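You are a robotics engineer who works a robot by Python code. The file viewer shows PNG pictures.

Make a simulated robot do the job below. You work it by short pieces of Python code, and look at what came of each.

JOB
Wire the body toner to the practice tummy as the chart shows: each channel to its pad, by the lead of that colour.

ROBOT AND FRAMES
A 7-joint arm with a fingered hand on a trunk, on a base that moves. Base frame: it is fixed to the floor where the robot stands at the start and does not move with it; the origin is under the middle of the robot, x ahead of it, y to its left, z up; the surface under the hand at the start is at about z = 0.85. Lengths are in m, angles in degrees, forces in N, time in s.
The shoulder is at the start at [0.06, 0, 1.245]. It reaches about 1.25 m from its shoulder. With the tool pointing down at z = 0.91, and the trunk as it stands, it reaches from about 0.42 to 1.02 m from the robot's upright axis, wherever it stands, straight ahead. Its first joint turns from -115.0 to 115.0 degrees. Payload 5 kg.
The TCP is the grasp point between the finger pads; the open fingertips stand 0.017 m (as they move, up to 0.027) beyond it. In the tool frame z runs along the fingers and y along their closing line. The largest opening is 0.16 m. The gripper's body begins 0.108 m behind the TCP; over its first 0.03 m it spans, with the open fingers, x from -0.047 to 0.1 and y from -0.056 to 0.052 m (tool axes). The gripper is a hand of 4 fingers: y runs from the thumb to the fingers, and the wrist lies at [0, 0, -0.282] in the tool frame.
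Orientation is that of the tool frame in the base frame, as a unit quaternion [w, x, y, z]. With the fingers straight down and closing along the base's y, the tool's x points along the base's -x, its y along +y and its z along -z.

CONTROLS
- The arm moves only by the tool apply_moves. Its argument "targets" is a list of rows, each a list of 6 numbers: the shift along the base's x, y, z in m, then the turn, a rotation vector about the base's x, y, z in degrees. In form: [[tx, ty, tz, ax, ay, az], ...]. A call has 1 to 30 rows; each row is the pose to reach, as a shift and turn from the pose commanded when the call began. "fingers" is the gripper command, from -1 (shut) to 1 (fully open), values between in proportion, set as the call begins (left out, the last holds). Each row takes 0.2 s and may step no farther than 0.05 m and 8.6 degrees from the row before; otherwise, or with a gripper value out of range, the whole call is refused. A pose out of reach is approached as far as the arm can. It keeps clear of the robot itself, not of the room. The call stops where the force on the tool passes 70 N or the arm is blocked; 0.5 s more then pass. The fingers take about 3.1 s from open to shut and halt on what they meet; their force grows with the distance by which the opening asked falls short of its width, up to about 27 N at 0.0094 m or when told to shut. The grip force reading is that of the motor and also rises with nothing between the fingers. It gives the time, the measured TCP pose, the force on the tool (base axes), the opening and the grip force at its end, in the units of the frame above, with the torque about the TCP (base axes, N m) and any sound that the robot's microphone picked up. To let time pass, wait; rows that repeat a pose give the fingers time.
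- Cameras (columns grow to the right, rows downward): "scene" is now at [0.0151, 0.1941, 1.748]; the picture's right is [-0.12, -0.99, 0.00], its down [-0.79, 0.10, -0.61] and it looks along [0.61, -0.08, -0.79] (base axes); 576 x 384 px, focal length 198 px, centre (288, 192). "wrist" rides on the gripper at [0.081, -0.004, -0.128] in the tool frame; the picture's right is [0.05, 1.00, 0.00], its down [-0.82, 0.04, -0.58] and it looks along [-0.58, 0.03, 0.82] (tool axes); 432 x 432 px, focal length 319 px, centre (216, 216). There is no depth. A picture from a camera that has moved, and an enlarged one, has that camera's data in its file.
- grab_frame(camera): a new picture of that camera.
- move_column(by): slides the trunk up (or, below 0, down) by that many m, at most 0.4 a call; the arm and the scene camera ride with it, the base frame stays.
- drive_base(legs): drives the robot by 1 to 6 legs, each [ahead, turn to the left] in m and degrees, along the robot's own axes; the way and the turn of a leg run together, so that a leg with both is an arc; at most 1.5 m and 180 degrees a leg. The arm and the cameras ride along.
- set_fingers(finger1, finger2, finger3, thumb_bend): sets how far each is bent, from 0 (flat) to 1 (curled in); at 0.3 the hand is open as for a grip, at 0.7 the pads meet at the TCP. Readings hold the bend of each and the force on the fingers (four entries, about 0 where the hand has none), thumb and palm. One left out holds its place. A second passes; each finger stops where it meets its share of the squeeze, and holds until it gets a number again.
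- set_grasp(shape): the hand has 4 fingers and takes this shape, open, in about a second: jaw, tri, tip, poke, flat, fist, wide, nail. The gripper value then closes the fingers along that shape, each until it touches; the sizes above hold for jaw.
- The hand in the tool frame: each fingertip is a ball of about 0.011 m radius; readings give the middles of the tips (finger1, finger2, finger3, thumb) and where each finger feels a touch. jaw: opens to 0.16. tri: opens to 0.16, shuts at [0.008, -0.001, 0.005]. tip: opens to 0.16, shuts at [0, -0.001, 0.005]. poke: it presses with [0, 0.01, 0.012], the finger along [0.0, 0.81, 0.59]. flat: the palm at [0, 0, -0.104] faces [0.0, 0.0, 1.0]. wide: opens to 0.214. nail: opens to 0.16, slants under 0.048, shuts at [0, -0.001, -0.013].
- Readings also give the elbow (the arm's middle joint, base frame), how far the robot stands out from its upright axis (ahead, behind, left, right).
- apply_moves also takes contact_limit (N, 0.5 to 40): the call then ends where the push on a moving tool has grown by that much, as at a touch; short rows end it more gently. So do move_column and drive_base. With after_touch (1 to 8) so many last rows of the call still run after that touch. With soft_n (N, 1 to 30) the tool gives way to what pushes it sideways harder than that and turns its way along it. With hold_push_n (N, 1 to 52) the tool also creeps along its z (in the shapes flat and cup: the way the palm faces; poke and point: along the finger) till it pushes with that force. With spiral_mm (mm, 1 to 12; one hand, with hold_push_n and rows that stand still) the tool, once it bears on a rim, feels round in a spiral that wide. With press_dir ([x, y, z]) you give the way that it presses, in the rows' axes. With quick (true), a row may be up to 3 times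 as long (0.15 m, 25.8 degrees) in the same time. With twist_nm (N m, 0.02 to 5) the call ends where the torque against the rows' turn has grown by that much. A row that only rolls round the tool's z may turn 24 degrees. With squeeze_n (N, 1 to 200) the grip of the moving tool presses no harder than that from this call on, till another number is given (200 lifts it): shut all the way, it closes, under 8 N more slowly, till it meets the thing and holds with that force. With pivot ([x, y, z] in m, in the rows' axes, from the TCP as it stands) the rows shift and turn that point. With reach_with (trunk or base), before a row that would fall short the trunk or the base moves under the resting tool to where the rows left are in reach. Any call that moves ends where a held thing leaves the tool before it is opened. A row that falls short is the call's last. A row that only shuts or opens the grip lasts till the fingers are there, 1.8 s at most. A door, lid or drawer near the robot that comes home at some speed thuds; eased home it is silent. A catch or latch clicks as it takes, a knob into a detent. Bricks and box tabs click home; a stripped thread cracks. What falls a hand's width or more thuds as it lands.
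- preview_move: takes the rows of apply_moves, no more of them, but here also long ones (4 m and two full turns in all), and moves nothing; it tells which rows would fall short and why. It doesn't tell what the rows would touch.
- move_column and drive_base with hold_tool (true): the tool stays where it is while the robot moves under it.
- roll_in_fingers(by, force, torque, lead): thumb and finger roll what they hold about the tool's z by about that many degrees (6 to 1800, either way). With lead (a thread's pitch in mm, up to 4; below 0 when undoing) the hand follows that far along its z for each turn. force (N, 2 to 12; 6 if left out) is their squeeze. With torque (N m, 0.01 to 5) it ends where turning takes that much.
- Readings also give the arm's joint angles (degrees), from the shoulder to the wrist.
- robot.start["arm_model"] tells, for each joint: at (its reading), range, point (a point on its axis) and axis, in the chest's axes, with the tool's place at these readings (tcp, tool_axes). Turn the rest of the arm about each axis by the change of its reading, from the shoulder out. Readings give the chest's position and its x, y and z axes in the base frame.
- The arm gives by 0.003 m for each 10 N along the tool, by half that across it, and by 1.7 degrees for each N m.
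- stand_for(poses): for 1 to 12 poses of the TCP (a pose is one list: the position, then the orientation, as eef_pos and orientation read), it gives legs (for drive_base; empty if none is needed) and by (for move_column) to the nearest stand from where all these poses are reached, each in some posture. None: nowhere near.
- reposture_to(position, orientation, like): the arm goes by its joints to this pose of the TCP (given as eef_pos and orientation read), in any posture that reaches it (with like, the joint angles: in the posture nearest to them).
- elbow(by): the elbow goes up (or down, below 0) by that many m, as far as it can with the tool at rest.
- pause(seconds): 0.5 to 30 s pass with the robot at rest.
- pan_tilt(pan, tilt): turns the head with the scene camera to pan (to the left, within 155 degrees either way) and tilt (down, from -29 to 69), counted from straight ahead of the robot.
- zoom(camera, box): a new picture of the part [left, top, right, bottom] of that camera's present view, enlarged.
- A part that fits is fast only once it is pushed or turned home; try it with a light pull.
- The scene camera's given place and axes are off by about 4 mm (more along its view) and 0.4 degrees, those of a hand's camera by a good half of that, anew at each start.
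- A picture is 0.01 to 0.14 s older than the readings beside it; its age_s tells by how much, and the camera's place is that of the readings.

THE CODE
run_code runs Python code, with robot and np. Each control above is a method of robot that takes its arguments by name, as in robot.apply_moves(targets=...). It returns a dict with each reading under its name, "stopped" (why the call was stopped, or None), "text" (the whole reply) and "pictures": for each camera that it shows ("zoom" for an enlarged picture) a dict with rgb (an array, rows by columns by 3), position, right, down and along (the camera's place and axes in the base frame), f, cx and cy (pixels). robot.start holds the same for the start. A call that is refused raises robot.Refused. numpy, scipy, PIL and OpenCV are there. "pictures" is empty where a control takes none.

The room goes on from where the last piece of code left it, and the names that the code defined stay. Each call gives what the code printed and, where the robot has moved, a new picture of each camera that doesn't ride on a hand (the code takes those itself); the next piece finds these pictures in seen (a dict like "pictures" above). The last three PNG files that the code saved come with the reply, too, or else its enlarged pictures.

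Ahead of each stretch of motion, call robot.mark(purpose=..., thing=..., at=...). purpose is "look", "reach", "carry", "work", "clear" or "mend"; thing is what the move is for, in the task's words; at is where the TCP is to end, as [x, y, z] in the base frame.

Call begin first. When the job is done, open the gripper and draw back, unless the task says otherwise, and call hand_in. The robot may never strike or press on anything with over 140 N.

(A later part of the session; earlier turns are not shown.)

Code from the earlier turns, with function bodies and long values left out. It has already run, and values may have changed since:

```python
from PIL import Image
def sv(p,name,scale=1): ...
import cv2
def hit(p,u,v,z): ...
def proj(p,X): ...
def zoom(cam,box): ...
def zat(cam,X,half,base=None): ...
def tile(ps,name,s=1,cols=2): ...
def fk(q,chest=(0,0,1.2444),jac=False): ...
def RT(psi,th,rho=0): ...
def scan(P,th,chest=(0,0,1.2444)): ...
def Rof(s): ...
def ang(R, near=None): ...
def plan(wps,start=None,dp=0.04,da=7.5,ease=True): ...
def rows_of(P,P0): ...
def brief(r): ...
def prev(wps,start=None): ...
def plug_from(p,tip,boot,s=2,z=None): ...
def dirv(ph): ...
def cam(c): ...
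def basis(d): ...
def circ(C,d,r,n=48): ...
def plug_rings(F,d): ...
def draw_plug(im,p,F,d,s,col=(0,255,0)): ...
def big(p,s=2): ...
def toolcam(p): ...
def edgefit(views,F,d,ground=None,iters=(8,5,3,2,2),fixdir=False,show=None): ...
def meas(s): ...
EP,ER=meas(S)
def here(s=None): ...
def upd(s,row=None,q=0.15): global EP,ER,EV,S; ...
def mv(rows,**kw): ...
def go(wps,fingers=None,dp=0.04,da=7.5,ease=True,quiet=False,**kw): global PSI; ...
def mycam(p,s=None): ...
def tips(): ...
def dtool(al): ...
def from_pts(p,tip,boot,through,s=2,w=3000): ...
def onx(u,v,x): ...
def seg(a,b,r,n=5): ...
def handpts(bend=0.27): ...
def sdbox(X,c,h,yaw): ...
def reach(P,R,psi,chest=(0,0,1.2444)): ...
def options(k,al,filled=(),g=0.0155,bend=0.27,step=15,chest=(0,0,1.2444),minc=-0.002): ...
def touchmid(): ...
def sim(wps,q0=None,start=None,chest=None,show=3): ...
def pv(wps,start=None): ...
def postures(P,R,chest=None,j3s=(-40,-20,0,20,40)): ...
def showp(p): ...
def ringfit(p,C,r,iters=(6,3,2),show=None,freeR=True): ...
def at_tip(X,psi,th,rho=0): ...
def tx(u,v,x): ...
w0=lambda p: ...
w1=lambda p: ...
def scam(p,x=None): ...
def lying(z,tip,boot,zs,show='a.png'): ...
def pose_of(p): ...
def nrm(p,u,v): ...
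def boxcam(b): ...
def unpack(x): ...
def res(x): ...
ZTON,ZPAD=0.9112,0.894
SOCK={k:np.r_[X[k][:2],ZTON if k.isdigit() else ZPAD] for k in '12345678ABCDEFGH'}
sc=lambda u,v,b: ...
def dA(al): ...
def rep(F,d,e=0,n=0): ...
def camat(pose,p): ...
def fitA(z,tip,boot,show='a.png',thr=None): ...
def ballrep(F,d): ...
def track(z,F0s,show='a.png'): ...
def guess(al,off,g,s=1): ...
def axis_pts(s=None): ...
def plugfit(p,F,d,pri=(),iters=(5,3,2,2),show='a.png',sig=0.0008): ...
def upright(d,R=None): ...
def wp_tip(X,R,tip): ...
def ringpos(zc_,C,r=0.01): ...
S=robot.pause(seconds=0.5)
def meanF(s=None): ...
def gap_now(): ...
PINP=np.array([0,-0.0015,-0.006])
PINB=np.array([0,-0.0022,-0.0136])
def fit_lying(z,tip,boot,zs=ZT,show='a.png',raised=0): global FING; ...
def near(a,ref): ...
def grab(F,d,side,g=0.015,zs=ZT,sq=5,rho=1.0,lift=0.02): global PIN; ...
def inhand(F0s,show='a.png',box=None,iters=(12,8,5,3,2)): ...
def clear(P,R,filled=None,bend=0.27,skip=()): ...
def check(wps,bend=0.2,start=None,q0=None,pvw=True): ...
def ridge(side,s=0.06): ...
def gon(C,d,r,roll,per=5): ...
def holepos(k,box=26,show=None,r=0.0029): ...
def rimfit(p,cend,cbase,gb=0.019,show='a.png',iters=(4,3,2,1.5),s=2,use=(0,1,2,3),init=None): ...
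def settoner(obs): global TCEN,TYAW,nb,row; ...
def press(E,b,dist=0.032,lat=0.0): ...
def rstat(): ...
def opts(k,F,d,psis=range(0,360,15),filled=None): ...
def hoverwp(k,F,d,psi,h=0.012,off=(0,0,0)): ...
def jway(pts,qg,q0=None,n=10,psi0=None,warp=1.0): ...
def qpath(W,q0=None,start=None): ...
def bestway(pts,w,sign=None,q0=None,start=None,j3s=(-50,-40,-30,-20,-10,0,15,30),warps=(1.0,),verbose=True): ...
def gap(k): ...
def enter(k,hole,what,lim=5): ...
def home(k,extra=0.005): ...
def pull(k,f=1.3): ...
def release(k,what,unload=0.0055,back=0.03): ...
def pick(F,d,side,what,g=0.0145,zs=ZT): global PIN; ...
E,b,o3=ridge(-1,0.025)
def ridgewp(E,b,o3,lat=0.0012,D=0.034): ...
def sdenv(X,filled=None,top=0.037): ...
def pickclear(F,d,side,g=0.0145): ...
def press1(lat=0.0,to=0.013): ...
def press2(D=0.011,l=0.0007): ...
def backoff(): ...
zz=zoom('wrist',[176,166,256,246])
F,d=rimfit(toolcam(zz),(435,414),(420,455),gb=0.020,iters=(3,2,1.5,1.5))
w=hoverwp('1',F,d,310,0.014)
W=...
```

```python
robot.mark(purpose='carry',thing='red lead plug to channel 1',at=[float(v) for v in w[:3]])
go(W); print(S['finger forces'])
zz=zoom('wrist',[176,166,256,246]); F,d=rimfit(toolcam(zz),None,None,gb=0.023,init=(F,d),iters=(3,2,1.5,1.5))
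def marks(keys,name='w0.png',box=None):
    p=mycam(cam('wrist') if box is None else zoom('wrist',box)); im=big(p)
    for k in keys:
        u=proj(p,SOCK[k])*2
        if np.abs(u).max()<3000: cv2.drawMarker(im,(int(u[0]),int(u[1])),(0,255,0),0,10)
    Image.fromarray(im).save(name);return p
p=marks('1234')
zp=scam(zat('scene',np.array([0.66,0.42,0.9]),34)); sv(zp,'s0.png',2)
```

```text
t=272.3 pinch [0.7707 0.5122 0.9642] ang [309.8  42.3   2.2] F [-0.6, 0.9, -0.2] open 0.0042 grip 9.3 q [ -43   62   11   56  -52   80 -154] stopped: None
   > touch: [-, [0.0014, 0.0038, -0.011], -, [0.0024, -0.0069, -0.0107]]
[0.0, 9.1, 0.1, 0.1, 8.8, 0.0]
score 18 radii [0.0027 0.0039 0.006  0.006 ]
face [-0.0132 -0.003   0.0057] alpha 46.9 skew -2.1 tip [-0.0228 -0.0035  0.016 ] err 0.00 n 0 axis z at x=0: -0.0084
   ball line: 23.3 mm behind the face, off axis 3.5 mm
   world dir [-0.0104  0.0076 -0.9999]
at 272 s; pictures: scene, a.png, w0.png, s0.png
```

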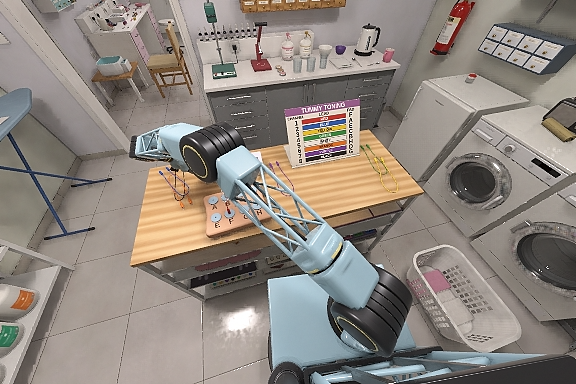

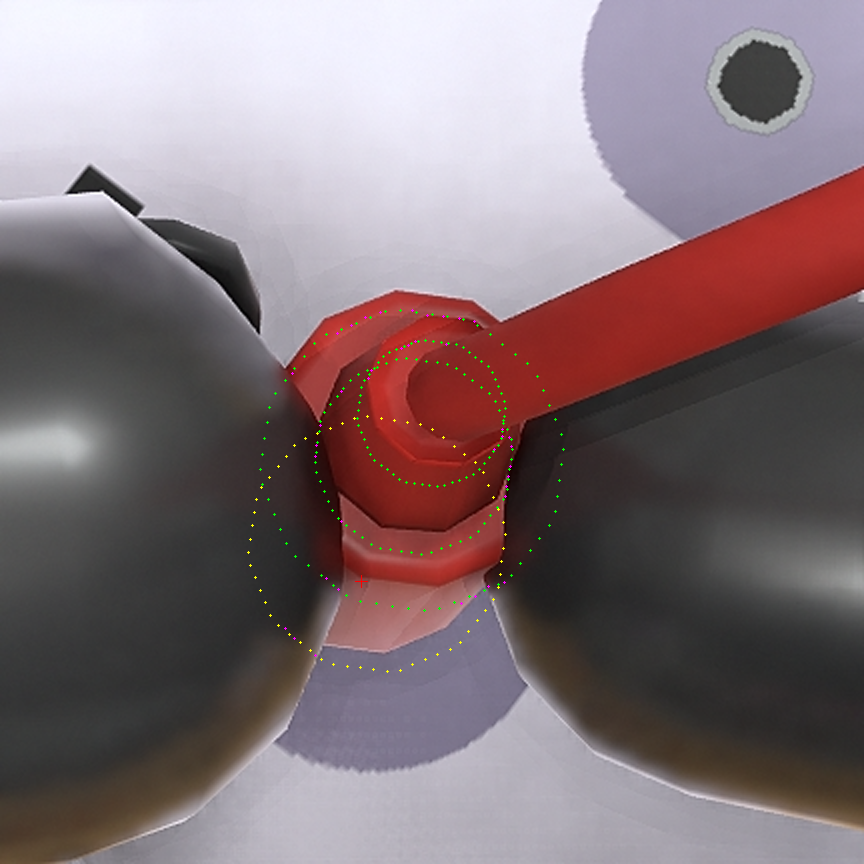

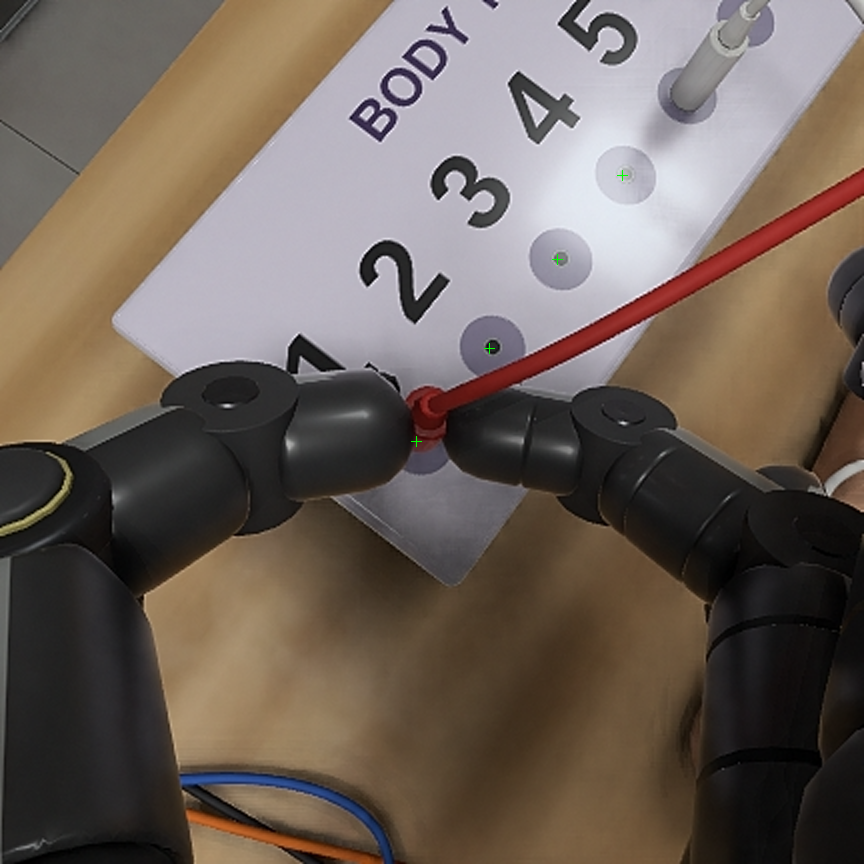

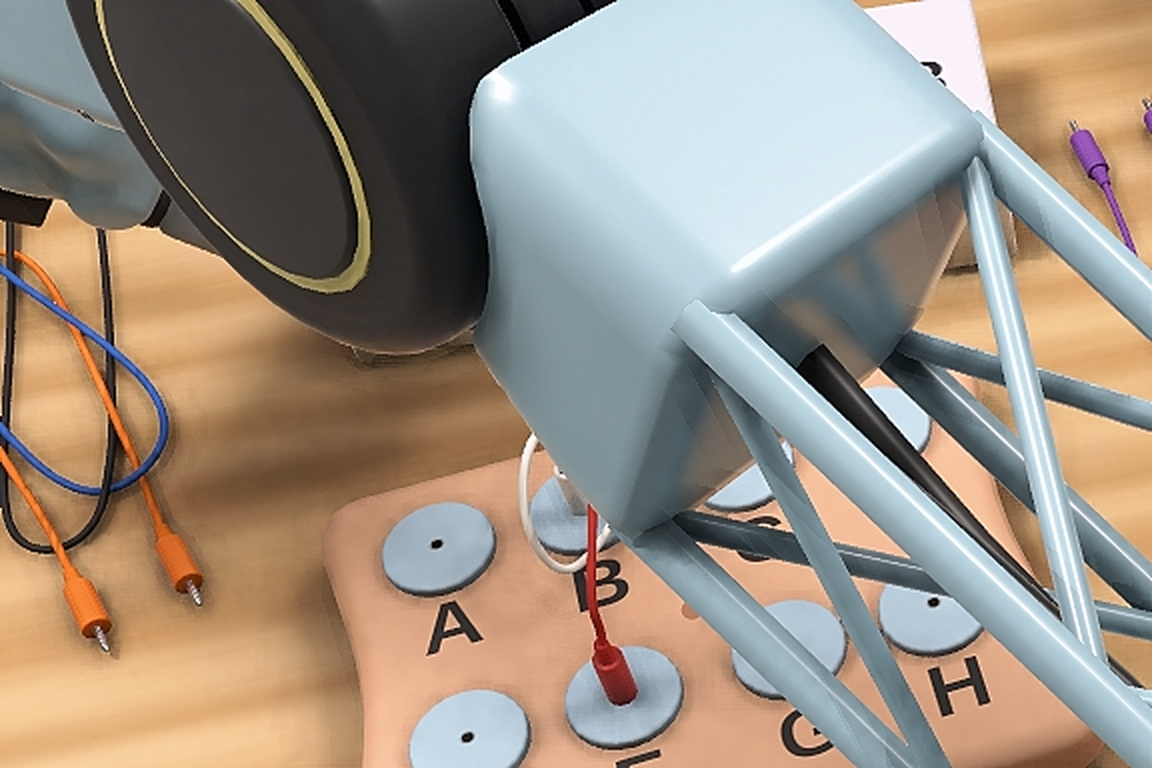

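```python
F,d=rimfit(toolcam(zz),(442,390),(423,432),gb=0.023,iters=(3,2,1.5,1.5))
zc_=mycam(zz);off=hit(zc_,760/2,81/2,ZTON)-SOCK['2'];print(off)
z2=mycam(zoom('wrist',[216,110,306,200]));c,c2=ringpos(z2,SOCK['2']+off);c3,c4=ringpos(z2,SOCK['3']+off);print(c2-SOCK['2'],c4-SOCK['3'])
```

```text
score 56 radii [0.0028 0.0039 0.006  0.006 ]
face [-0.0136 -0.0034  0.0074] alpha 46.5 skew -3.4 tip [-0.0232 -0.0042  0.0176] err 0.00 n 0 axis z at x=0: -0.0069
   ball line: 24.8 mm behind the face, off axis 4.6 mm
   world dir [ 0.0033  0.0281 -0.9996]
[-0.0006 -0.0011  0.    ]
ring [0.7755 0.4718 0.9112] r 0.01004 e 0.27 n 68 by size [0.7754 0.472  0.9119]
ring [0.7785 0.436  0.9112] r 0.01004 e 0.25 n 90 by size [0.7784 0.4363 0.912 ]
[-0.0007 -0.0007  0.0007] [-0.0007 -0.0005  0.0008]
at 272 s; pictures: a.png
```

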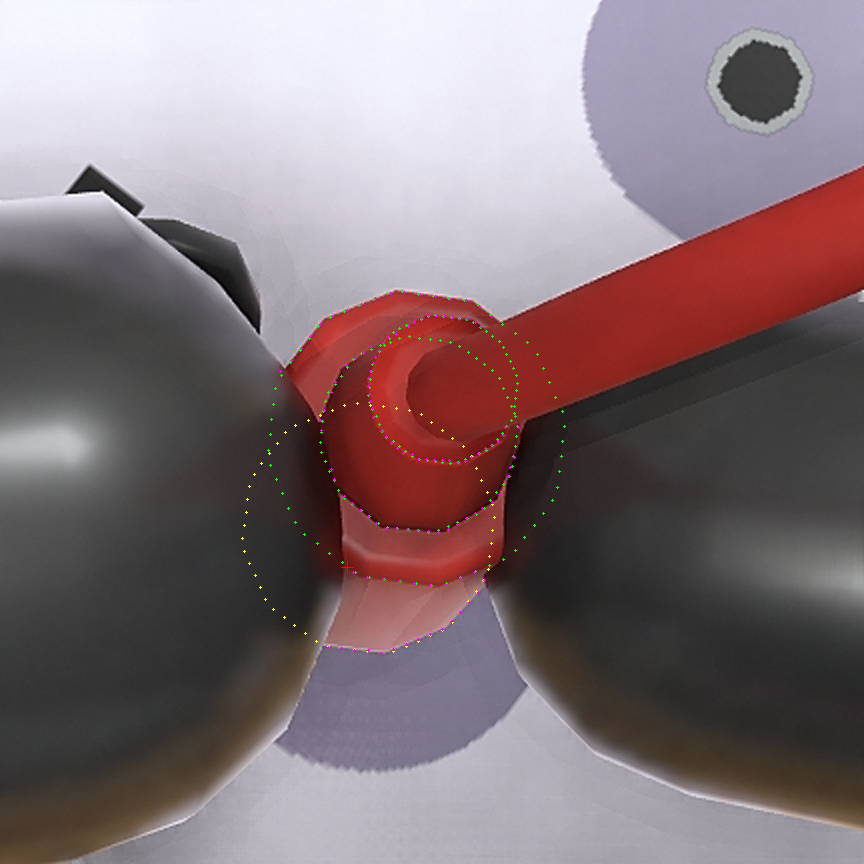

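```python
hole=SOCK['1']+[-0.0007,-0.0009,0]
enter('1',hole,'red plug into channel 1')
zz=zoom('wrist',[176,166,256,246]); sv(zz,'w0.png',2)
```

```text
tip off [-0.1  0.3  3.8]
stopped face above 5.0 mm side [-0.3  1.2] F [-0.6, 0.1, -1.8] [0.1, 17.4, 0.0, 0.0, 16.4, 0.1] [None, [0.0001, 0.004, -0.0093], None, [-0.0002, -0.0079, -0.0095]] False
at 276 s; pictures: scene, w0.png
```

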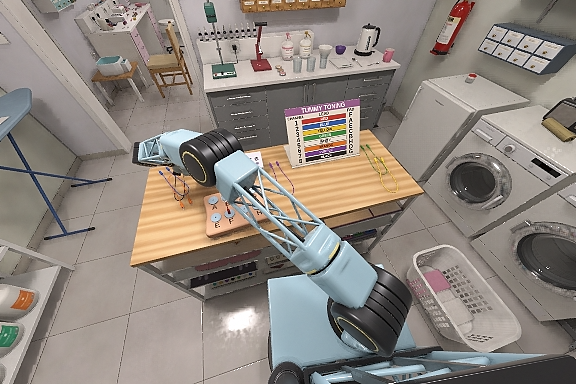

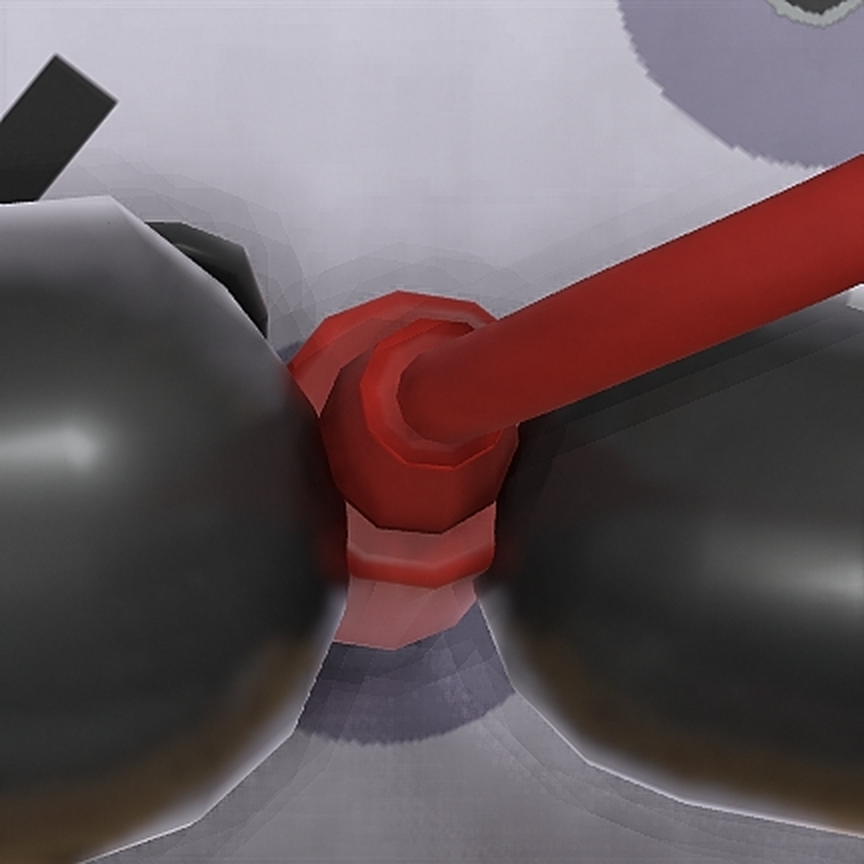

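```python
home('1',extra=0.006)
zz=zoom('wrist',[176,166,256,246]); F2,d2=rimfit(toolcam(zz),None,None,gb=0.023,init=(F,d),iters=(4,3,2,1.5)); print(EP+ER@F2)
```

```text
stopped face above -0.1 F [-0.1, -1.1, 2.1] snap True
pressed [-0.15 -1.05 14.2 ] face above -1.2 False [0.1, 24.2, 0.1, 0.0, 23.2, 0.0] [None, [-0.0015, 0.004, -0.0072], None, [-0.0005, -0.0085, -0.0078]] [0.27, 0.74, 0.27, 0.87]
score 60 radii [0.0028 0.004  0.006  0.006 ]
face [-0.0128 -0.0029  0.0064] alpha 46.9 skew -2.6 tip [-0.0224 -0.0035  0.0166] err 0.00 n 0 axis z at x=0: -0.0073
   ball line: 23.5 mm behind the face, off axis 4.3 mm
   world dir [-0.0071 -0.0149 -0.9999]
[0.7711 0.5086 0.9113]
at 279 s; pictures: scene, a.png
```

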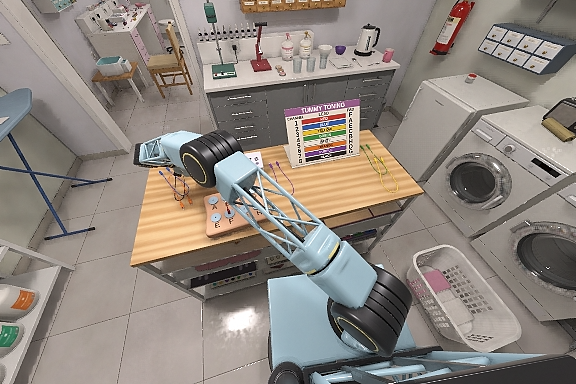

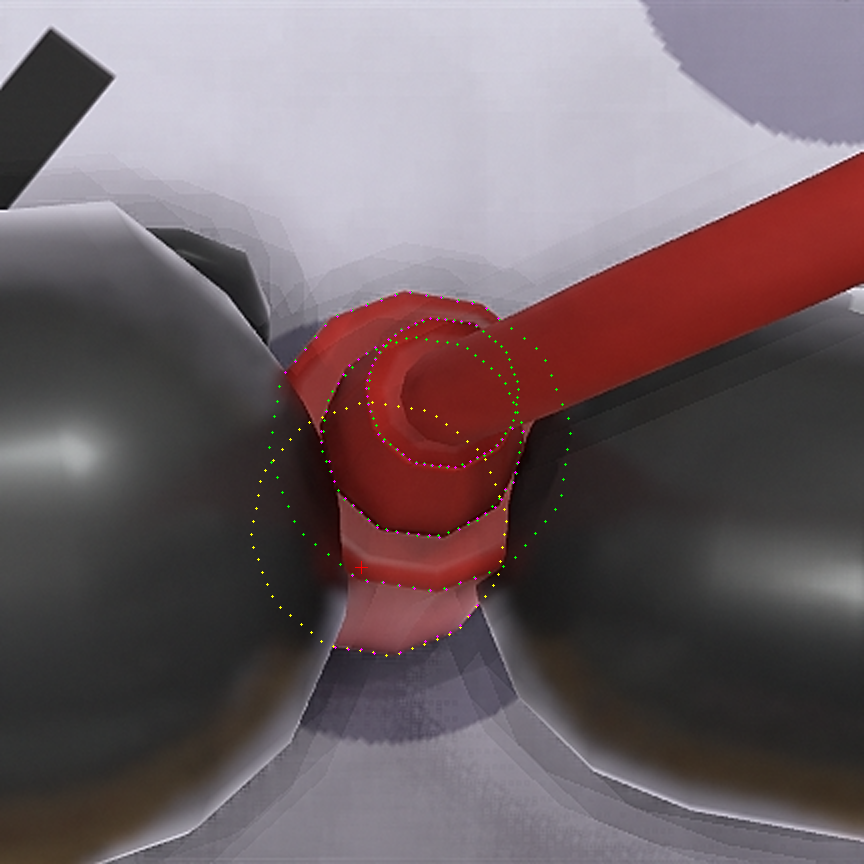

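```python
def pull(k,un=0.0058):
    g0=gap(k)
    mv([[0,0,un*0.5],[0,0,un]]);f0=S['wrist_force'][2]
    mv([[0,0,0.0005*j] for j in range(1,9)],contact_limit=2.2);upd(S)
    print('pull from %.1f N:'%f0,S['stopped'],S['wrist_force'],'rose %.1f'%(gap(k)-g0));return bool(S['stopped'])
pull('1')
zz2=zoom('wrist',[176,166,256,246]); tile([zz,zz2],'a.png')
```

```text
pull from 3.8 N: stopped in row 8: the force on the tool changed by as much as was asked; the commanded pose now lies on the row's line, as far along as the tool got [0.8, -0.6, 0.3] rose 1.0
at 282 s; pictures: scene, a.png
```

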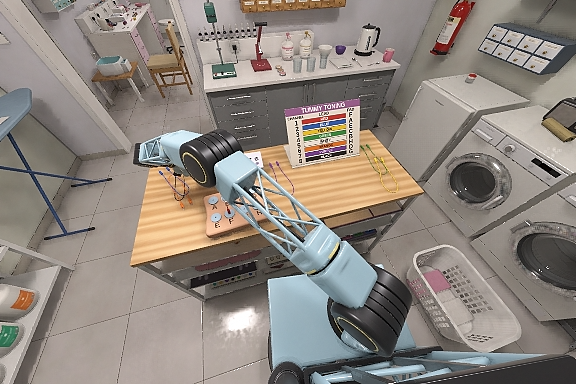

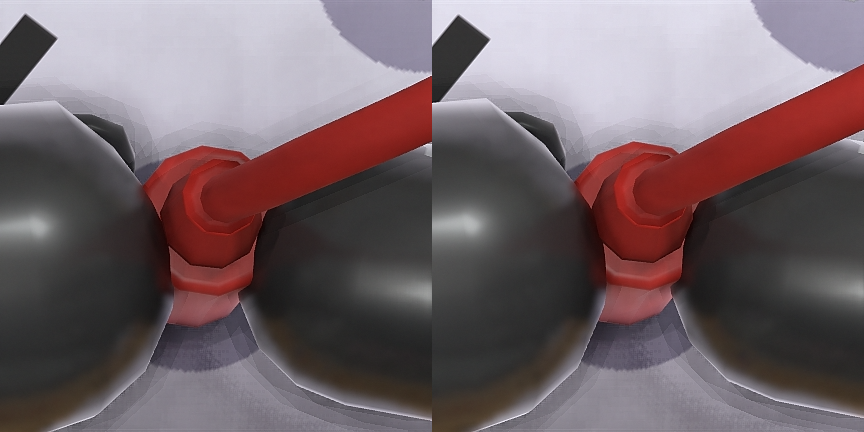

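```python
release('1','red plug in channel 1',unload=0)
zy=scam(zat('scene',np.array([0.76,-0.42,0.856]),26)); sv(zy,'s0.png',2)
sv(cam('wrist'),'w0.png',1.5)
```

```text
open 0.0227 [-0.5, 1.1, 0.6] [0.0, 0.1, 0.0, 0.0, 0.0, 0.0]
at 283 s; pictures: scene, s0.png, w0.png
```

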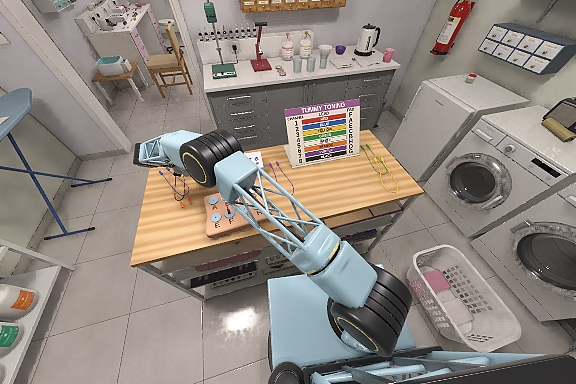

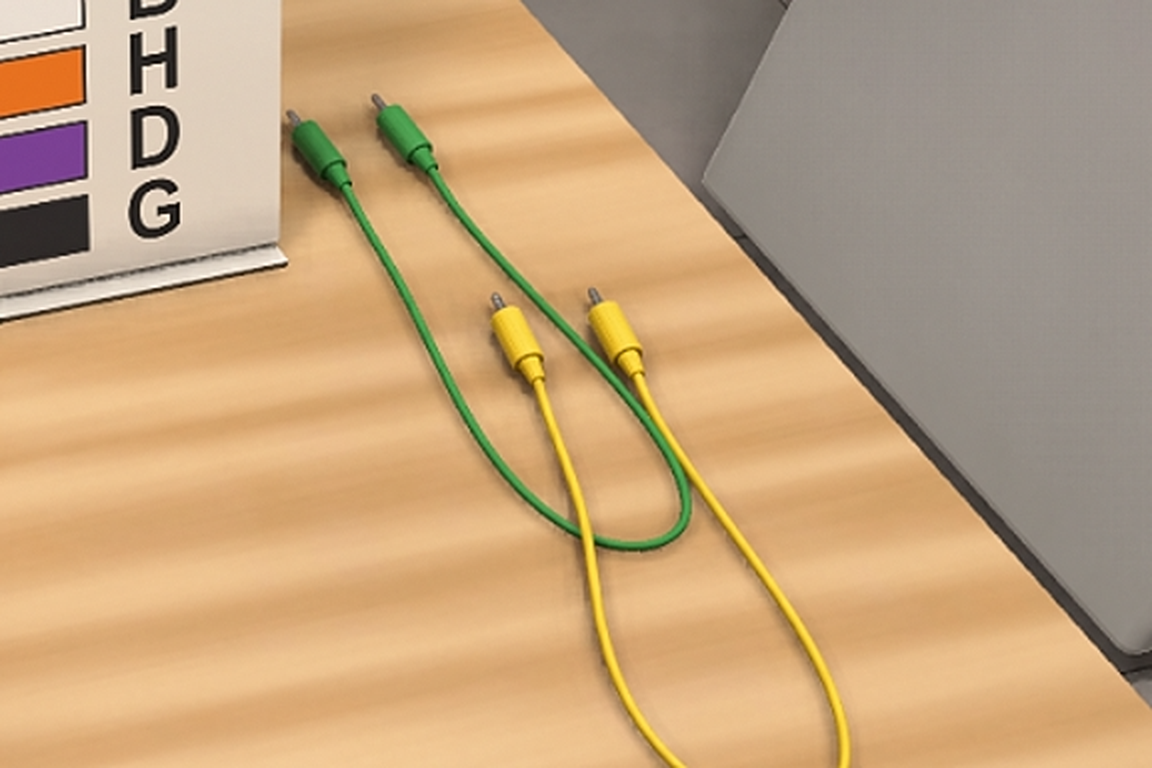

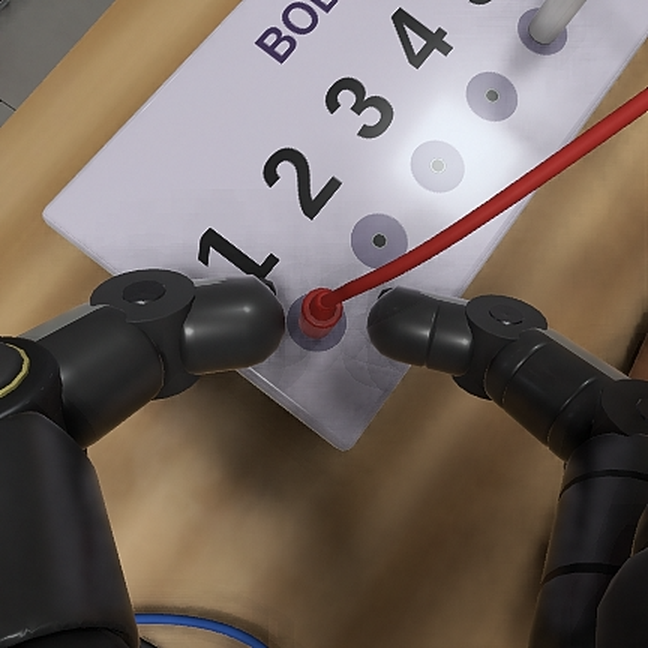

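```python
def clearc(P,R,filled,bend,top):
    H,nm=handpts(bend);X=P+H[:,:3]@R.T;best=(9,'')
    for k,v in sdenv(X,filled,top).items():
        if not(k.startswith('plug') or k=='chart'): continue
        v=v-H[:,3];i=v.argmin()
        if v[i]<best[0]: best=(round(float(v[i]),3),str(nm[i])+'/'+k)
    return best
for fl in (['6'],['6','7'],['8']):
    for s_ in (0.0,0.025,0.05,0.065):
        E_,b_,o_=ridge(-1,s_);out=[]
        for rho in (45,55):
            R=RT(o_[0],o_[1],rho);P=E_+b_*0.007-R@PINB
            out.append([clearc(P,R,fl,0.14,t) for t in (0.037,0.06)]+[clear(P,R,[],0.14)])
        print(fl,s_,out)
Fb,db=np.array([-0.0115,-0.0025,0.007]),dtool(52)
Fa=np.array([0.0165,-0.0025,0.003]);da=dA(53)
allk=list('12345678ABCDEFGH')
for k in '2346ACDEGH78':
    print('B',end=' ');opts(k,Fb,db,filled=allk)
    print('A',end=' ');opts(k,Fa,da,filled=allk)
```

```text
['6'] 0.0 [[(0.016, 'f1/plug6'), (-0.002, 'f1/plug6'), (0.0144, 'cam/tummy')], [(0.035, 'f1/plug6'), (0.015, 'f1/plug6'), (0.0141, 'cam/tummy')]]
['6'] 0.025 [[(0.018, 'f1/plug6'), (0.001, 'f1/plug6'), (0.0167, 'cam/tummy')], [(0.036, 'f1/plug6'), (0.017, 'f1/plug6'), (0.0157, 'th/toner')]]
['6'] 0.05 [[(0.027, 'f1/plug6'), (0.016, 'f1/plug6'), (0.0182, 'th/toner')], [(0.032, 'palm/chart'), (0.029, 'f1/plug6'), (0.0157, 'th/toner')]]
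['6'] 0.065 [[(0.035, 'palm/chart'), (0.027, 'f1/plug6'), (0.0182, 'th/toner')], [(0.029, 'palm/chart'), (0.029, 'palm/chart'), (0.0157, 'th/toner')]]
['6', '7'] 0.0 [[(0.016, 'f1/plug6'), (-0.002, 'f1/plug6'), (0.0144, 'cam/tummy')], [(0.033, 'f2/plug7'), (0.014, 'f1/plug7'), (0.0141, 'cam/tummy')]]
['6', '7'] 0.025 [[(0.015, 'f1/plug7'), (-0.004, 'f1/plug7'), (0.0167, 'cam/tummy')], [(0.027, 'f1/plug7'), (0.004, 'f1/plug7'), (0.0157, 'th/toner')]]
['6', '7'] 0.05 [[(0.013, 'f1/plug7'), (-0.007, 'f1/plug7'), (0.0182, 'th/toner')], [(0.026, 'f1/plug7'), (0.006, 'f1/plug7'), (0.0157, 'th/toner')]]
['6', '7'] 0.065 [[(0.016, 'f1/plug7'), (0.003, 'f1/plug7'), (0.0182, 'th/toner')], [(0.029, 'f1/plug7'), (0.013, 'f1/plug7'), (0.0157, 'th/toner')]]
['8'] 0.0 [[(-0.008, 'f2/plug8'), (-0.008, 'f2/plug8'), (0.0144, 'cam/tummy')], [(-0.002, 'f2/plug8'), (-0.003, 'f2/plug8'), (0.0141, 'cam/tummy')]]
['8'] 0.025 [[(0.001, 'f2/plug8'), (-0.008, 'f2/plug8'), (0.0167, 'cam/tummy')], [(0.007, 'f2/plug8'), (0.001, 'f2/plug8'), (0.0157, 'th/toner')]]
['8'] 0.05 [[(0.014, 'f1/plug8'), (0.0, 'f1/plug8'), (0.0182, 'th/toner')], [(0.019, 'f1/plug8'), (-0.002, 'f1/plug8'), (0.0157, 'th/toner')]]
['8'] 0.065 [[(0.009, 'f1/plug8'), (-0.011, 'f1/plug8'), (0.0182, 'th/toner')], [(0.015, 'f1/plug8'), (-0.008, 'f1/plug8'), (0.0157, 'th/toner')]]
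B 2 225:2(f2/plug1) 240:10(f2/plug1) 255:15(f2/plug1) 270:20(f2/plug1) 285:17(th/plug1) 300:12(th/plug1) 315:5(th/plug1) 330:-3(th/plug1)
A 2 150:2(th/plug3) 225:4(f2/plug1) 240:9(f2/plug1) 255:14(f2/plug1) 270:12(cam/plug6) 285:17(th/plug1) 300:12(th/plug1) 315:5(f1/plug4)
B 3 240:9(f3/plug1) 255:15(f2/plug2) 270:20(f2/plug2) 285:17(th/plug2) 300:12(th/plug2) 315:5(th/plug2) 330:-3(th/plug2)
A 3 225:4(f2/plug2) 240:9(f2/plug2) 255:14(f2/plug2) 270:12(cam/plug7) 285:17(th/plug2) 300:12(th/plug2) 315:5(f1/plug5)
B 4 240:9(f3/plug2) 255:15(f2/plug3) 270:20(f3/tummy) 285:16(f3/tummy) 300:12(th/plug3) 315:5(th/plug3) 330:-3(th/plug3)
A 4 225:4(f2/plug3) 240:9(f2/plug3) 255:14(f2/plug3) 270:12(cam/plug8) 285:17(th/plug3) 300:12(th/plug3) 315:5(f1/plug6)
B 6 240:9(f3/plug4) 255:15(f2/plug5) 270:16(f3/tummy) 285:11(f3/tummy) 300:11(f3/tummy) 315:5(th/plug5) 330:-3(th/plug5)
A 6 225:4(f2/plug5) 240:9(f2/plug5) 255:14(f2/plug5) 270:12(f1/tummy) 285:12(f1/tummy) 300:12(th/plug5) 315:5(f1/plug8)
B A 60:3(f3/tummy) 75:17(f3/tummy) 90:15(f3/toner) 105:9(f3/toner) 120:12(f3/toner) 135:18(th/plugB) 150:5(th/plugB) 180:-3(th/plugB) 195:4(th/plugB) 210:12(th/plugB) 225:20(f3/tummy) 240:7(f3/tummy)
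A A 45:11(f1/tummy) 60:21(f3/tummy) 75:12(f1/toner) 90:11(f1/toner) 105:17(f1/toner) 120:23(f3/toner) 135:17(f1/tummy) 150:13(f1/tummy) 165:13(th/plugB) 180:5(th/plugB) 195:-1(th/plugB) 225:0(f1/tummy)
B C 60:3(f3/tummy) 75:12(f3/toner) 90:-1(f3/toner) 135:7(f3/toner) 150:5(th/plugD)
A C 45:6(th/plugB) 60:6(f1/toner) 105:1(f1/toner) 120:13(f3/toner) 135:14(f1/plugB) 150:1(f1/tummy)
B D 0:-3(th/plugC) 15:4(th/plugC) 30:13(th/plugC) 45:20(f3/tummy) 60:14(f1/toner) 75:4(f3/toner) 135:0(f3/toner) 150:16(f3/toner) 165:9(f3/tummy)
A D 0:2(cam/plug7) 15:-1(th/plugC) 30:-3(th/plugC) 45:4(th/plugC) 60:-1(f1/toner) 120:8(f1/toner) 135:14(f3/toner) 150:1(f1/tummy) 330:8(f1/tummy) 345:8(cam/plug8)
B E 180:-3(th/plugF) 195:4(th/plugF) 210:12(th/plugF) 225:20(f3/tummy) 240:7(f3/tummy) 270:3(f3/tummy) 285:10(f3/tummy) 300:12(f3/tummy) 315:6(f3/tummy)
A E 150:8(f1/tummy) 165:13(th/plugF) 180:5(th/plugF) 195:-1(th/plugF) 225:0(f1/tummy) 255:6(f1/tummy) 270:11(f1/tummy) 285:9(f1/tummy) 300:1(f1/tummy)
B G 270:2(f3/tummy) 285:10(f3/tummy) 300:12(f3/tummy) 315:6(f3/tummy)
A G 255:6(f1/tummy) 270:11(f1/tummy) 285:8(f1/tummy) 300:0(f1/tummy)
B H 0:-3(th/plugG) 15:4(th/plugG) 30:12(th/plugG) 45:20(f3/tummy) 60:7(f3/tummy) 270:2(f3/tummy) 285:10(f3/tummy) 300:12(f3/tummy) 315:6(f3/tummy)
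A H 0:5(th/plugG) 15:-1(th/plugG) 45:0(f1/tummy) 255:6(f1/tummy) 270:11(f1/tummy) 285:9(f1/tummy) 300:0(f1/tummy) 330:8(f1/tummy) 345:12(th/plugG)
B 7 45:2(f2/plug8) 240:9(f3/plug5) 255:15(f2/plug6) 270:13(f3/tummy) 285:9(f3/tummy) 300:9(f3/tummy) 315:5(th/plug6) 330:-3(th/plug6)
A 7 225:4(f2/plug6) 240:9(f2/plug6) 255:12(f1/tummy) 270:10(f1/tummy) 285:1(wrist/chart) 300:11(wrist/chart) 315:7(th/plug6) 330:2(th/plug6)
B 8 30:4(th/plug7) 45:10(th/plug7) 60:15(th/plug7) 75:7(f3/toner) 240:9(f3/plug6) 255:15(f2/plug7) 270:11(f3/tummy) 285:9(f3/tummy) 300:12(th/plug7) 315:5(th/plug7) 330:-3(th/plug7)
A 8 45:4(th/plug7) 60:-2(f1/toner) 225:4(f2/plug7) 240:9(f2/plug7) 255:10(f1/tummy) 270:9(f1/tummy) 330:2(th/plug7)
at 283 s; pictures: none, as the robot has not moved
```

```python
H2=lambda p,u,v,z=0.852:hit(p,u/2,v/2,z)
for nm_,t_,b_ in (('y1',(496,294),(539,381)),('y2',(591,290),(639,375)),('g1',(290,111),(347,186)),('g2',(375,95),(432,170))):
    f_,ph,L=plug_from(zy,t_,b_);print(nm_,f_,'%.1f %.4f'%(ph,L))
for uv in ((500,260),(540,303),(580,344),(620,386),(660,435),(688,495),(640,547),(560,522),(490,450),(440,365)): print(uv,H2(zy,*uv))
zy2=scam(zat('scene',np.array([0.64,-0.42,0.856]),26)); sv(zy2,'s0.png',2)
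```

```text
y1 [ 0.8029 -0.4206  0.856 ] 356.6 0.0497
y2 [ 0.8007 -0.4594  0.856 ] 358.1 0.0488
g1 [ 0.9229 -0.3817  0.856 ] 7.4 0.0498
g2 [ 0.9283 -0.4209  0.856 ] 6.3 0.0501
(500, 260) [ 0.84   -0.4341  0.852 ]
(540, 303) [ 0.8135 -0.4398  0.852 ]
(580, 344) [ 0.7888 -0.4459  0.852 ]
(620, 386) [ 0.7642 -0.4516  0.852 ]
(660, 435) [ 0.7366 -0.4556  0.852 ]
(688, 495) [ 0.7049 -0.4524  0.852 ]
(640, 547) [ 0.6818 -0.4232  0.852 ]
(560, 522) [ 0.6978 -0.399   0.852 ]
(490, 450) [ 0.7373 -0.3878  0.852 ]
(440, 365) [ 0.7845 -0.3867  0.852 ]
at 283 s; pictures: s0.png
```

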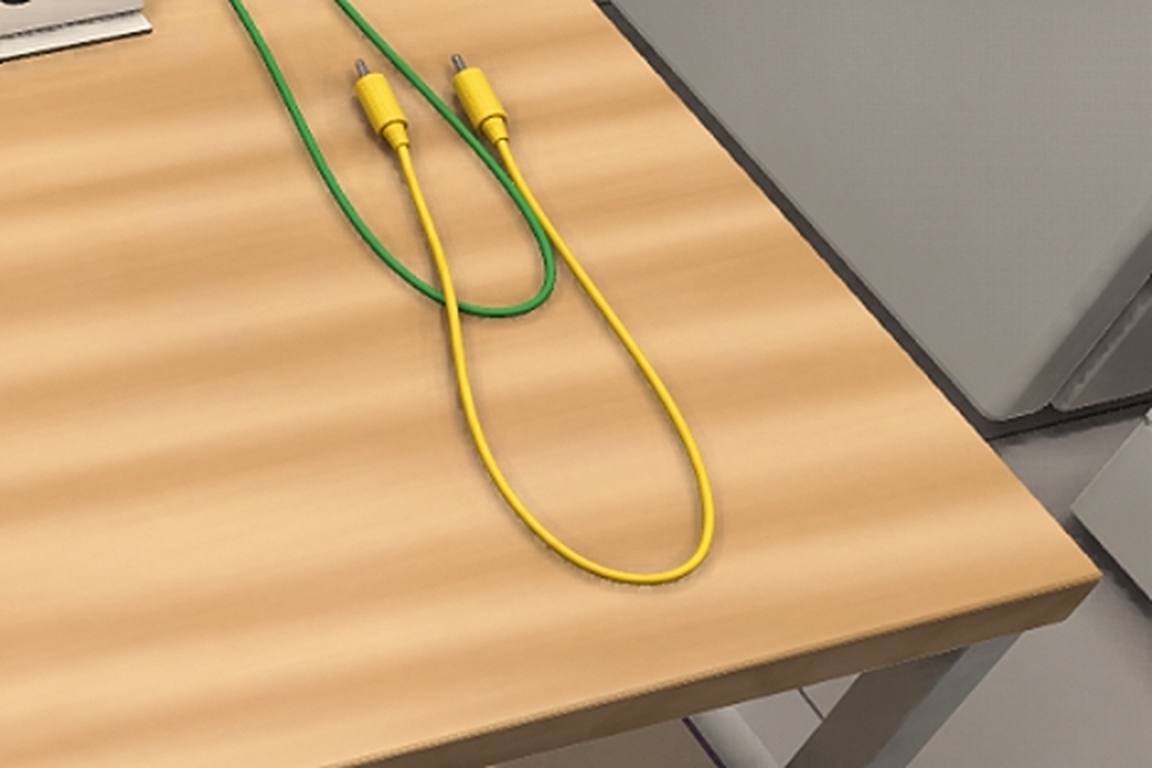

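```python
PIN=PINP;h=here();bk=-ER[:,2]
Fy,phy,_=plug_from(zy,(496,294),(539,381));G=Fy-dirv(phy)*0.0145
W=[list(h[:3]+bk*0.025)+list(h[3:]),list(h[:3]+bk*0.055+[0,0,0.03])+[h[3]-6,35,3],[0.69,0.42,1.07,275,15,3],[0.64,0.05,1.05,235,0,2],[0.72,-0.32,0.97,190,0,2],[G[0],G[1],0.895,phy-180,0,1.5]]
print(check(W,bend=0.02));q=sim(W);print(pickclear(Fy,dirv(phy),-1))
```

```text
clear min (0.0229, 'f3/chart') at row 30 of 30 end (0.0229, 'f3/chart') | q end [  28   56   -4   68    5   57 -120] max dq 7.0 ik err 0.0000 elbow [ 0.44 -0.21  1.39]
[  0.788  -0.42    0.895 176.578   0.      1.5  ] 30 rows: every row is in reach
True
1 [  0.76   0.53   0.96 309.33  42.54   3.42] [ -44   64   11   53  -51   83 -155] 0.0000 elbow [0.39 0.33 1.32]
4 [  0.73   0.52   1.03 294.63  26.92   3.  ] [ -38   58   17   51  -38   89 -150] 0.0000 elbow [0.4  0.29 1.37]
7 [  0.69   0.43   1.07 276.03  15.5    3.  ] [ -27   44   20   71  -25   80 -136] 0.0000 elbow [0.39 0.18 1.47]
10 [  0.67   0.31   1.07 260.62   7.73   2.74] [ -15   33   20   90  -16   67 -131] 0.0000 elbow [0.35 0.09 1.54]
13 [  0.65   0.19   1.06 249.18   2.61   2.3 ] [  -4   25   19  103  -10   57 -133] 0.0000 elbow [0.31 0.03 1.58]
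16 [  0.64   0.07   1.05 237.57   0.09   2.01] [   6   21   15  110   -5   51 -136] 0.0000 elbow [ 0.28 -0.01  1.59]
19 [  0.65  -0.04   1.04 223.93   0.     2.  ] [  13   22   10  110   -3   50 -136] 0.0000 elbow [ 0.28 -0.04  1.59]
22 [  0.67  -0.16   1.02 210.08   0.     2.  ] [  19   27    5  105   -1   50 -134] 0.0000 elbow [ 0.31 -0.08  1.57]
25 [  0.7   -0.27   0.99 196.32   0.     2.  ] [  24   35    1   95    1   51 -130] 0.0000 elbow [ 0.35 -0.13  1.53]
28 [  0.75  -0.37   0.94 183.51   0.     1.85] [  27   46   -2   81    4   54 -125] 0.0000 elbow [ 0.4  -0.18  1.46]
30 [  0.79  -0.42   0.9  176.58   0.     1.5 ] [  28   56   -4   68    5   57 -120] 0.0000 elbow [ 0.44 -0.21  1.39]
[(0.0105, 'f3/chart'), (0.0101, 'f3/chart')]
at 283 s; pictures: scene
```

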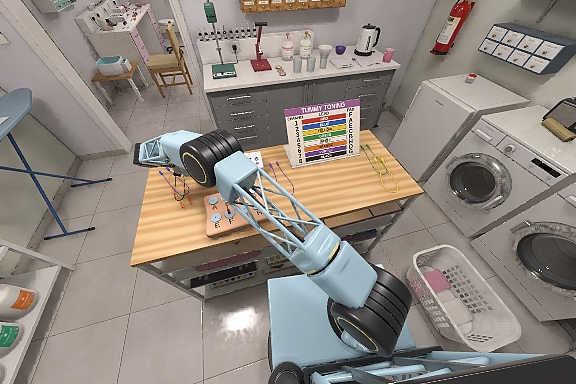

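```python
W[-1][3]=178
robot.mark(purpose='reach',thing='yellow lead plug',at=[float(G[0]),float(G[1]),0.86])
go(W)
z=mycam(zoom('wrist',[136,96,296,256])); sv(z,'w0.png',2)
zp=scam(zat('scene',np.array([0.66,0.40,0.9]),34)); sv(zp,'s0.png',2)
zl=scam(zat('scene',np.array([0.74,0.69,0.856]),26)); sv(zl,'s1.png',2)
print(H2(zy,288,262,0.85))
```

```text
t=291.5 pinch [ 0.7884 -0.4197  0.8955] ang [178.   -0.1   1.6] F [-0.3, 1.1, 0.0] open 0.0227 grip 0.0 q [  28   56   -4   68    6   57 -122] stopped: None
[ 0.852 -0.35   0.85 ]
at 291 s; pictures: scene, w0.png, s0.png, s1.png
```

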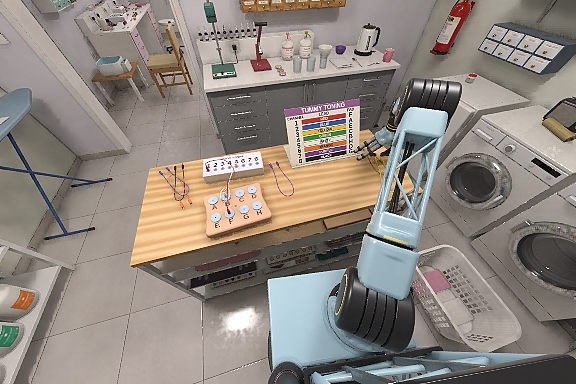

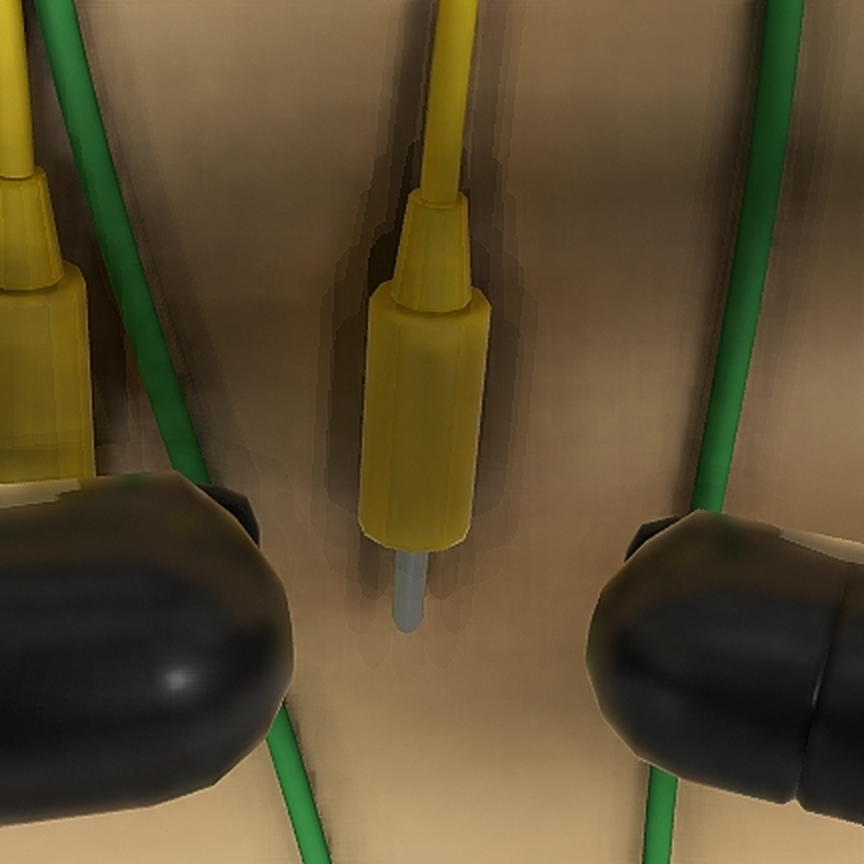

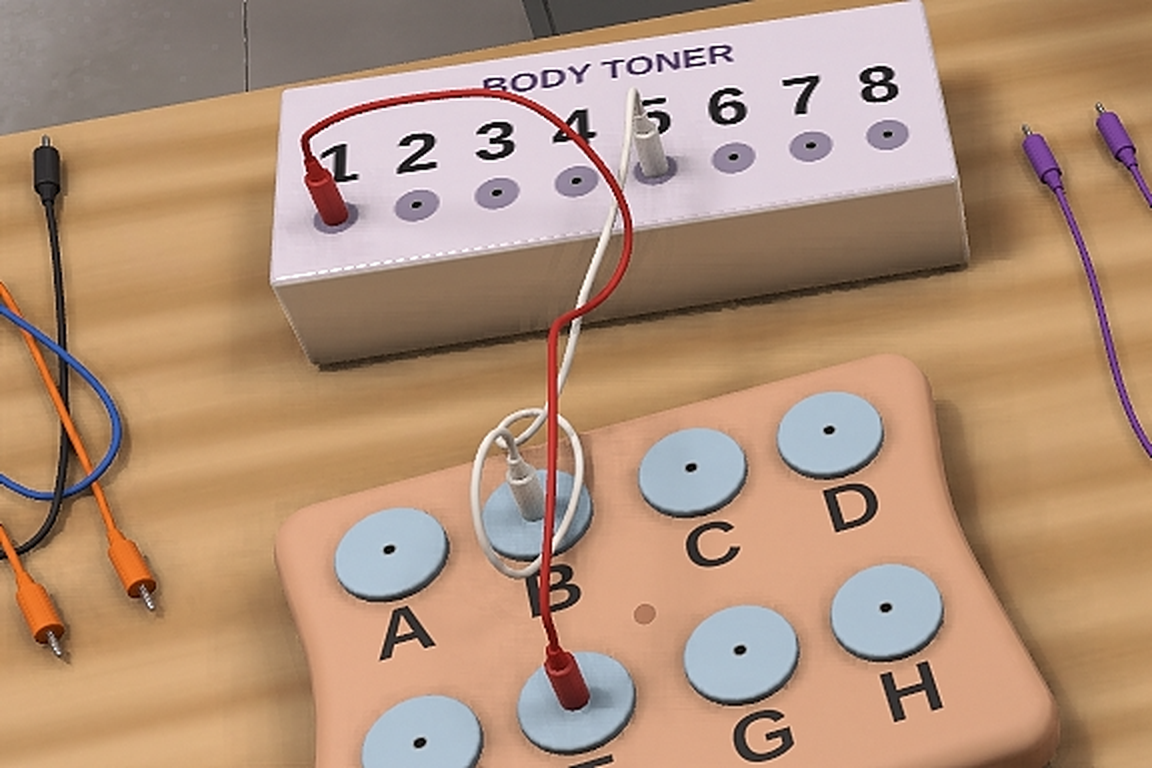

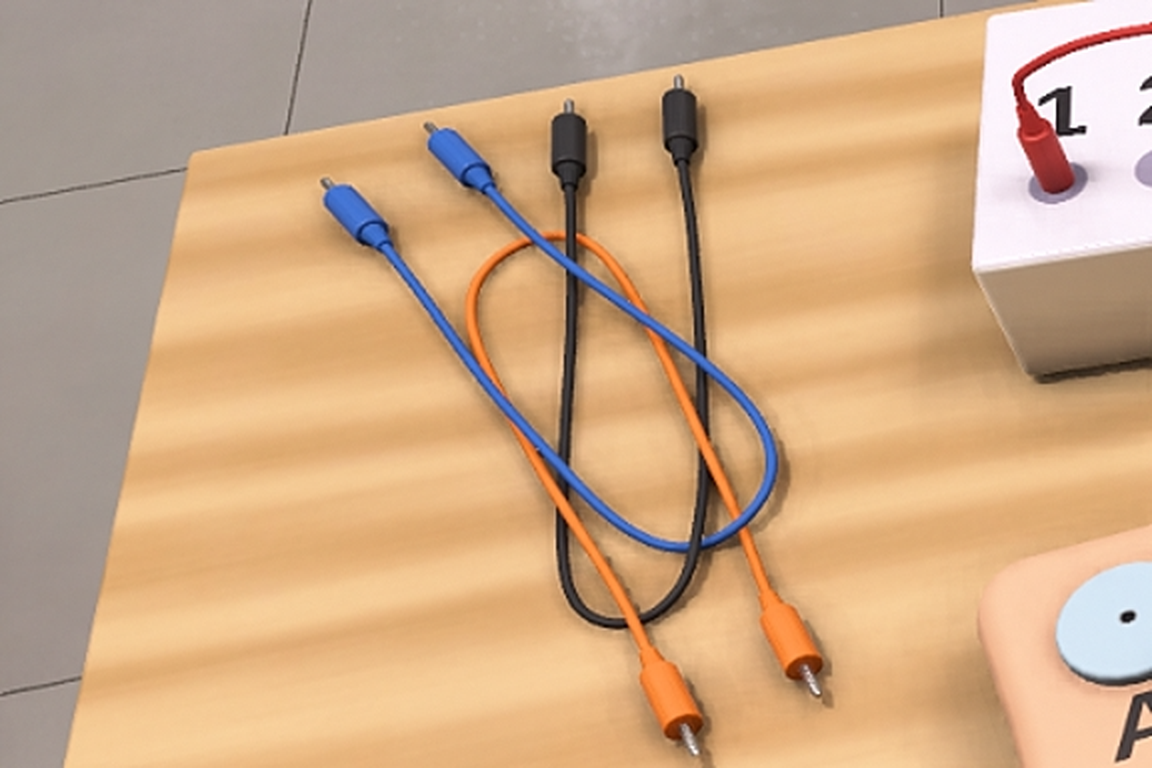

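```python
F,d,ph=fit_lying(z,(407,631),(440,197))
n_=np.array([-d[1],d[0],0]);G=F-d*0.0145
for uv in ((120,280),(160,390),(190,470),(735,330),(720,420),(708,500)):
    X=H2(z,*uv,0.8535);print(uv,'along %.4f side %.4f'%((X-G)@d,(X-G)@n_))
```

```text
picked [ 0.8048 -0.4198  0.856 ] 357.0 L 0.0500 fit [ 0.8034 -0.4199  0.8583] 357.3 slope -1.8 e 0.16 n 218
(120, 280) along -0.0088 side -0.0303
(160, 390) along 0.0030 side -0.0267
(190, 470) along 0.0122 side -0.0238
(735, 330) along -0.0068 side 0.0313
(720, 420) along 0.0034 side 0.0314
(708, 500) along 0.0131 side 0.0317
at 291 s; pictures: a.png
```

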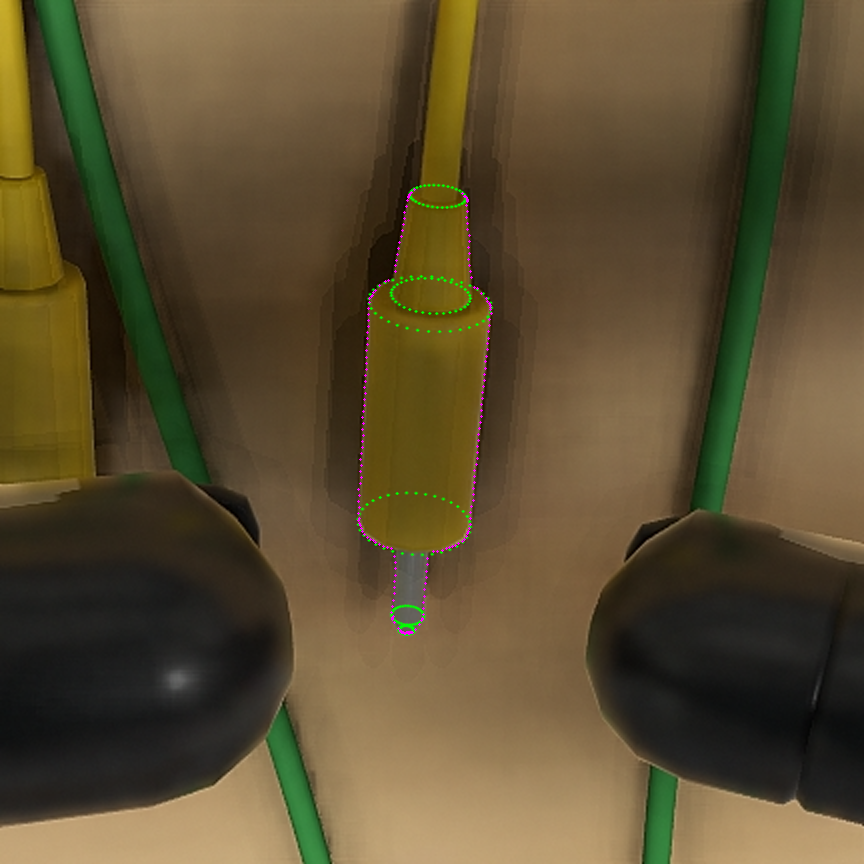

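```python
pt=toolcam(zoom('wrist',[40,150,200,310])); sv(pt,'w0.png',2)
pt2=toolcam(zoom('wrist',[220,150,380,310])); sv(pt2,'w1.png',2)
zs=scam(zat('scene',np.array([0.79,-0.42,0.9]),16)); sv(zs,'s0.png',2)
print(S['fingertips'])
```

```text
[[0.0303, 0.1235, -0.0152], [-0.0002, 0.0216, -0.0116], [-0.0301, 0.1238, -0.0149], [-0.0005, -0.0238, -0.014]]
at 291 s; pictures: w0.png, w1.png, s0.png
```

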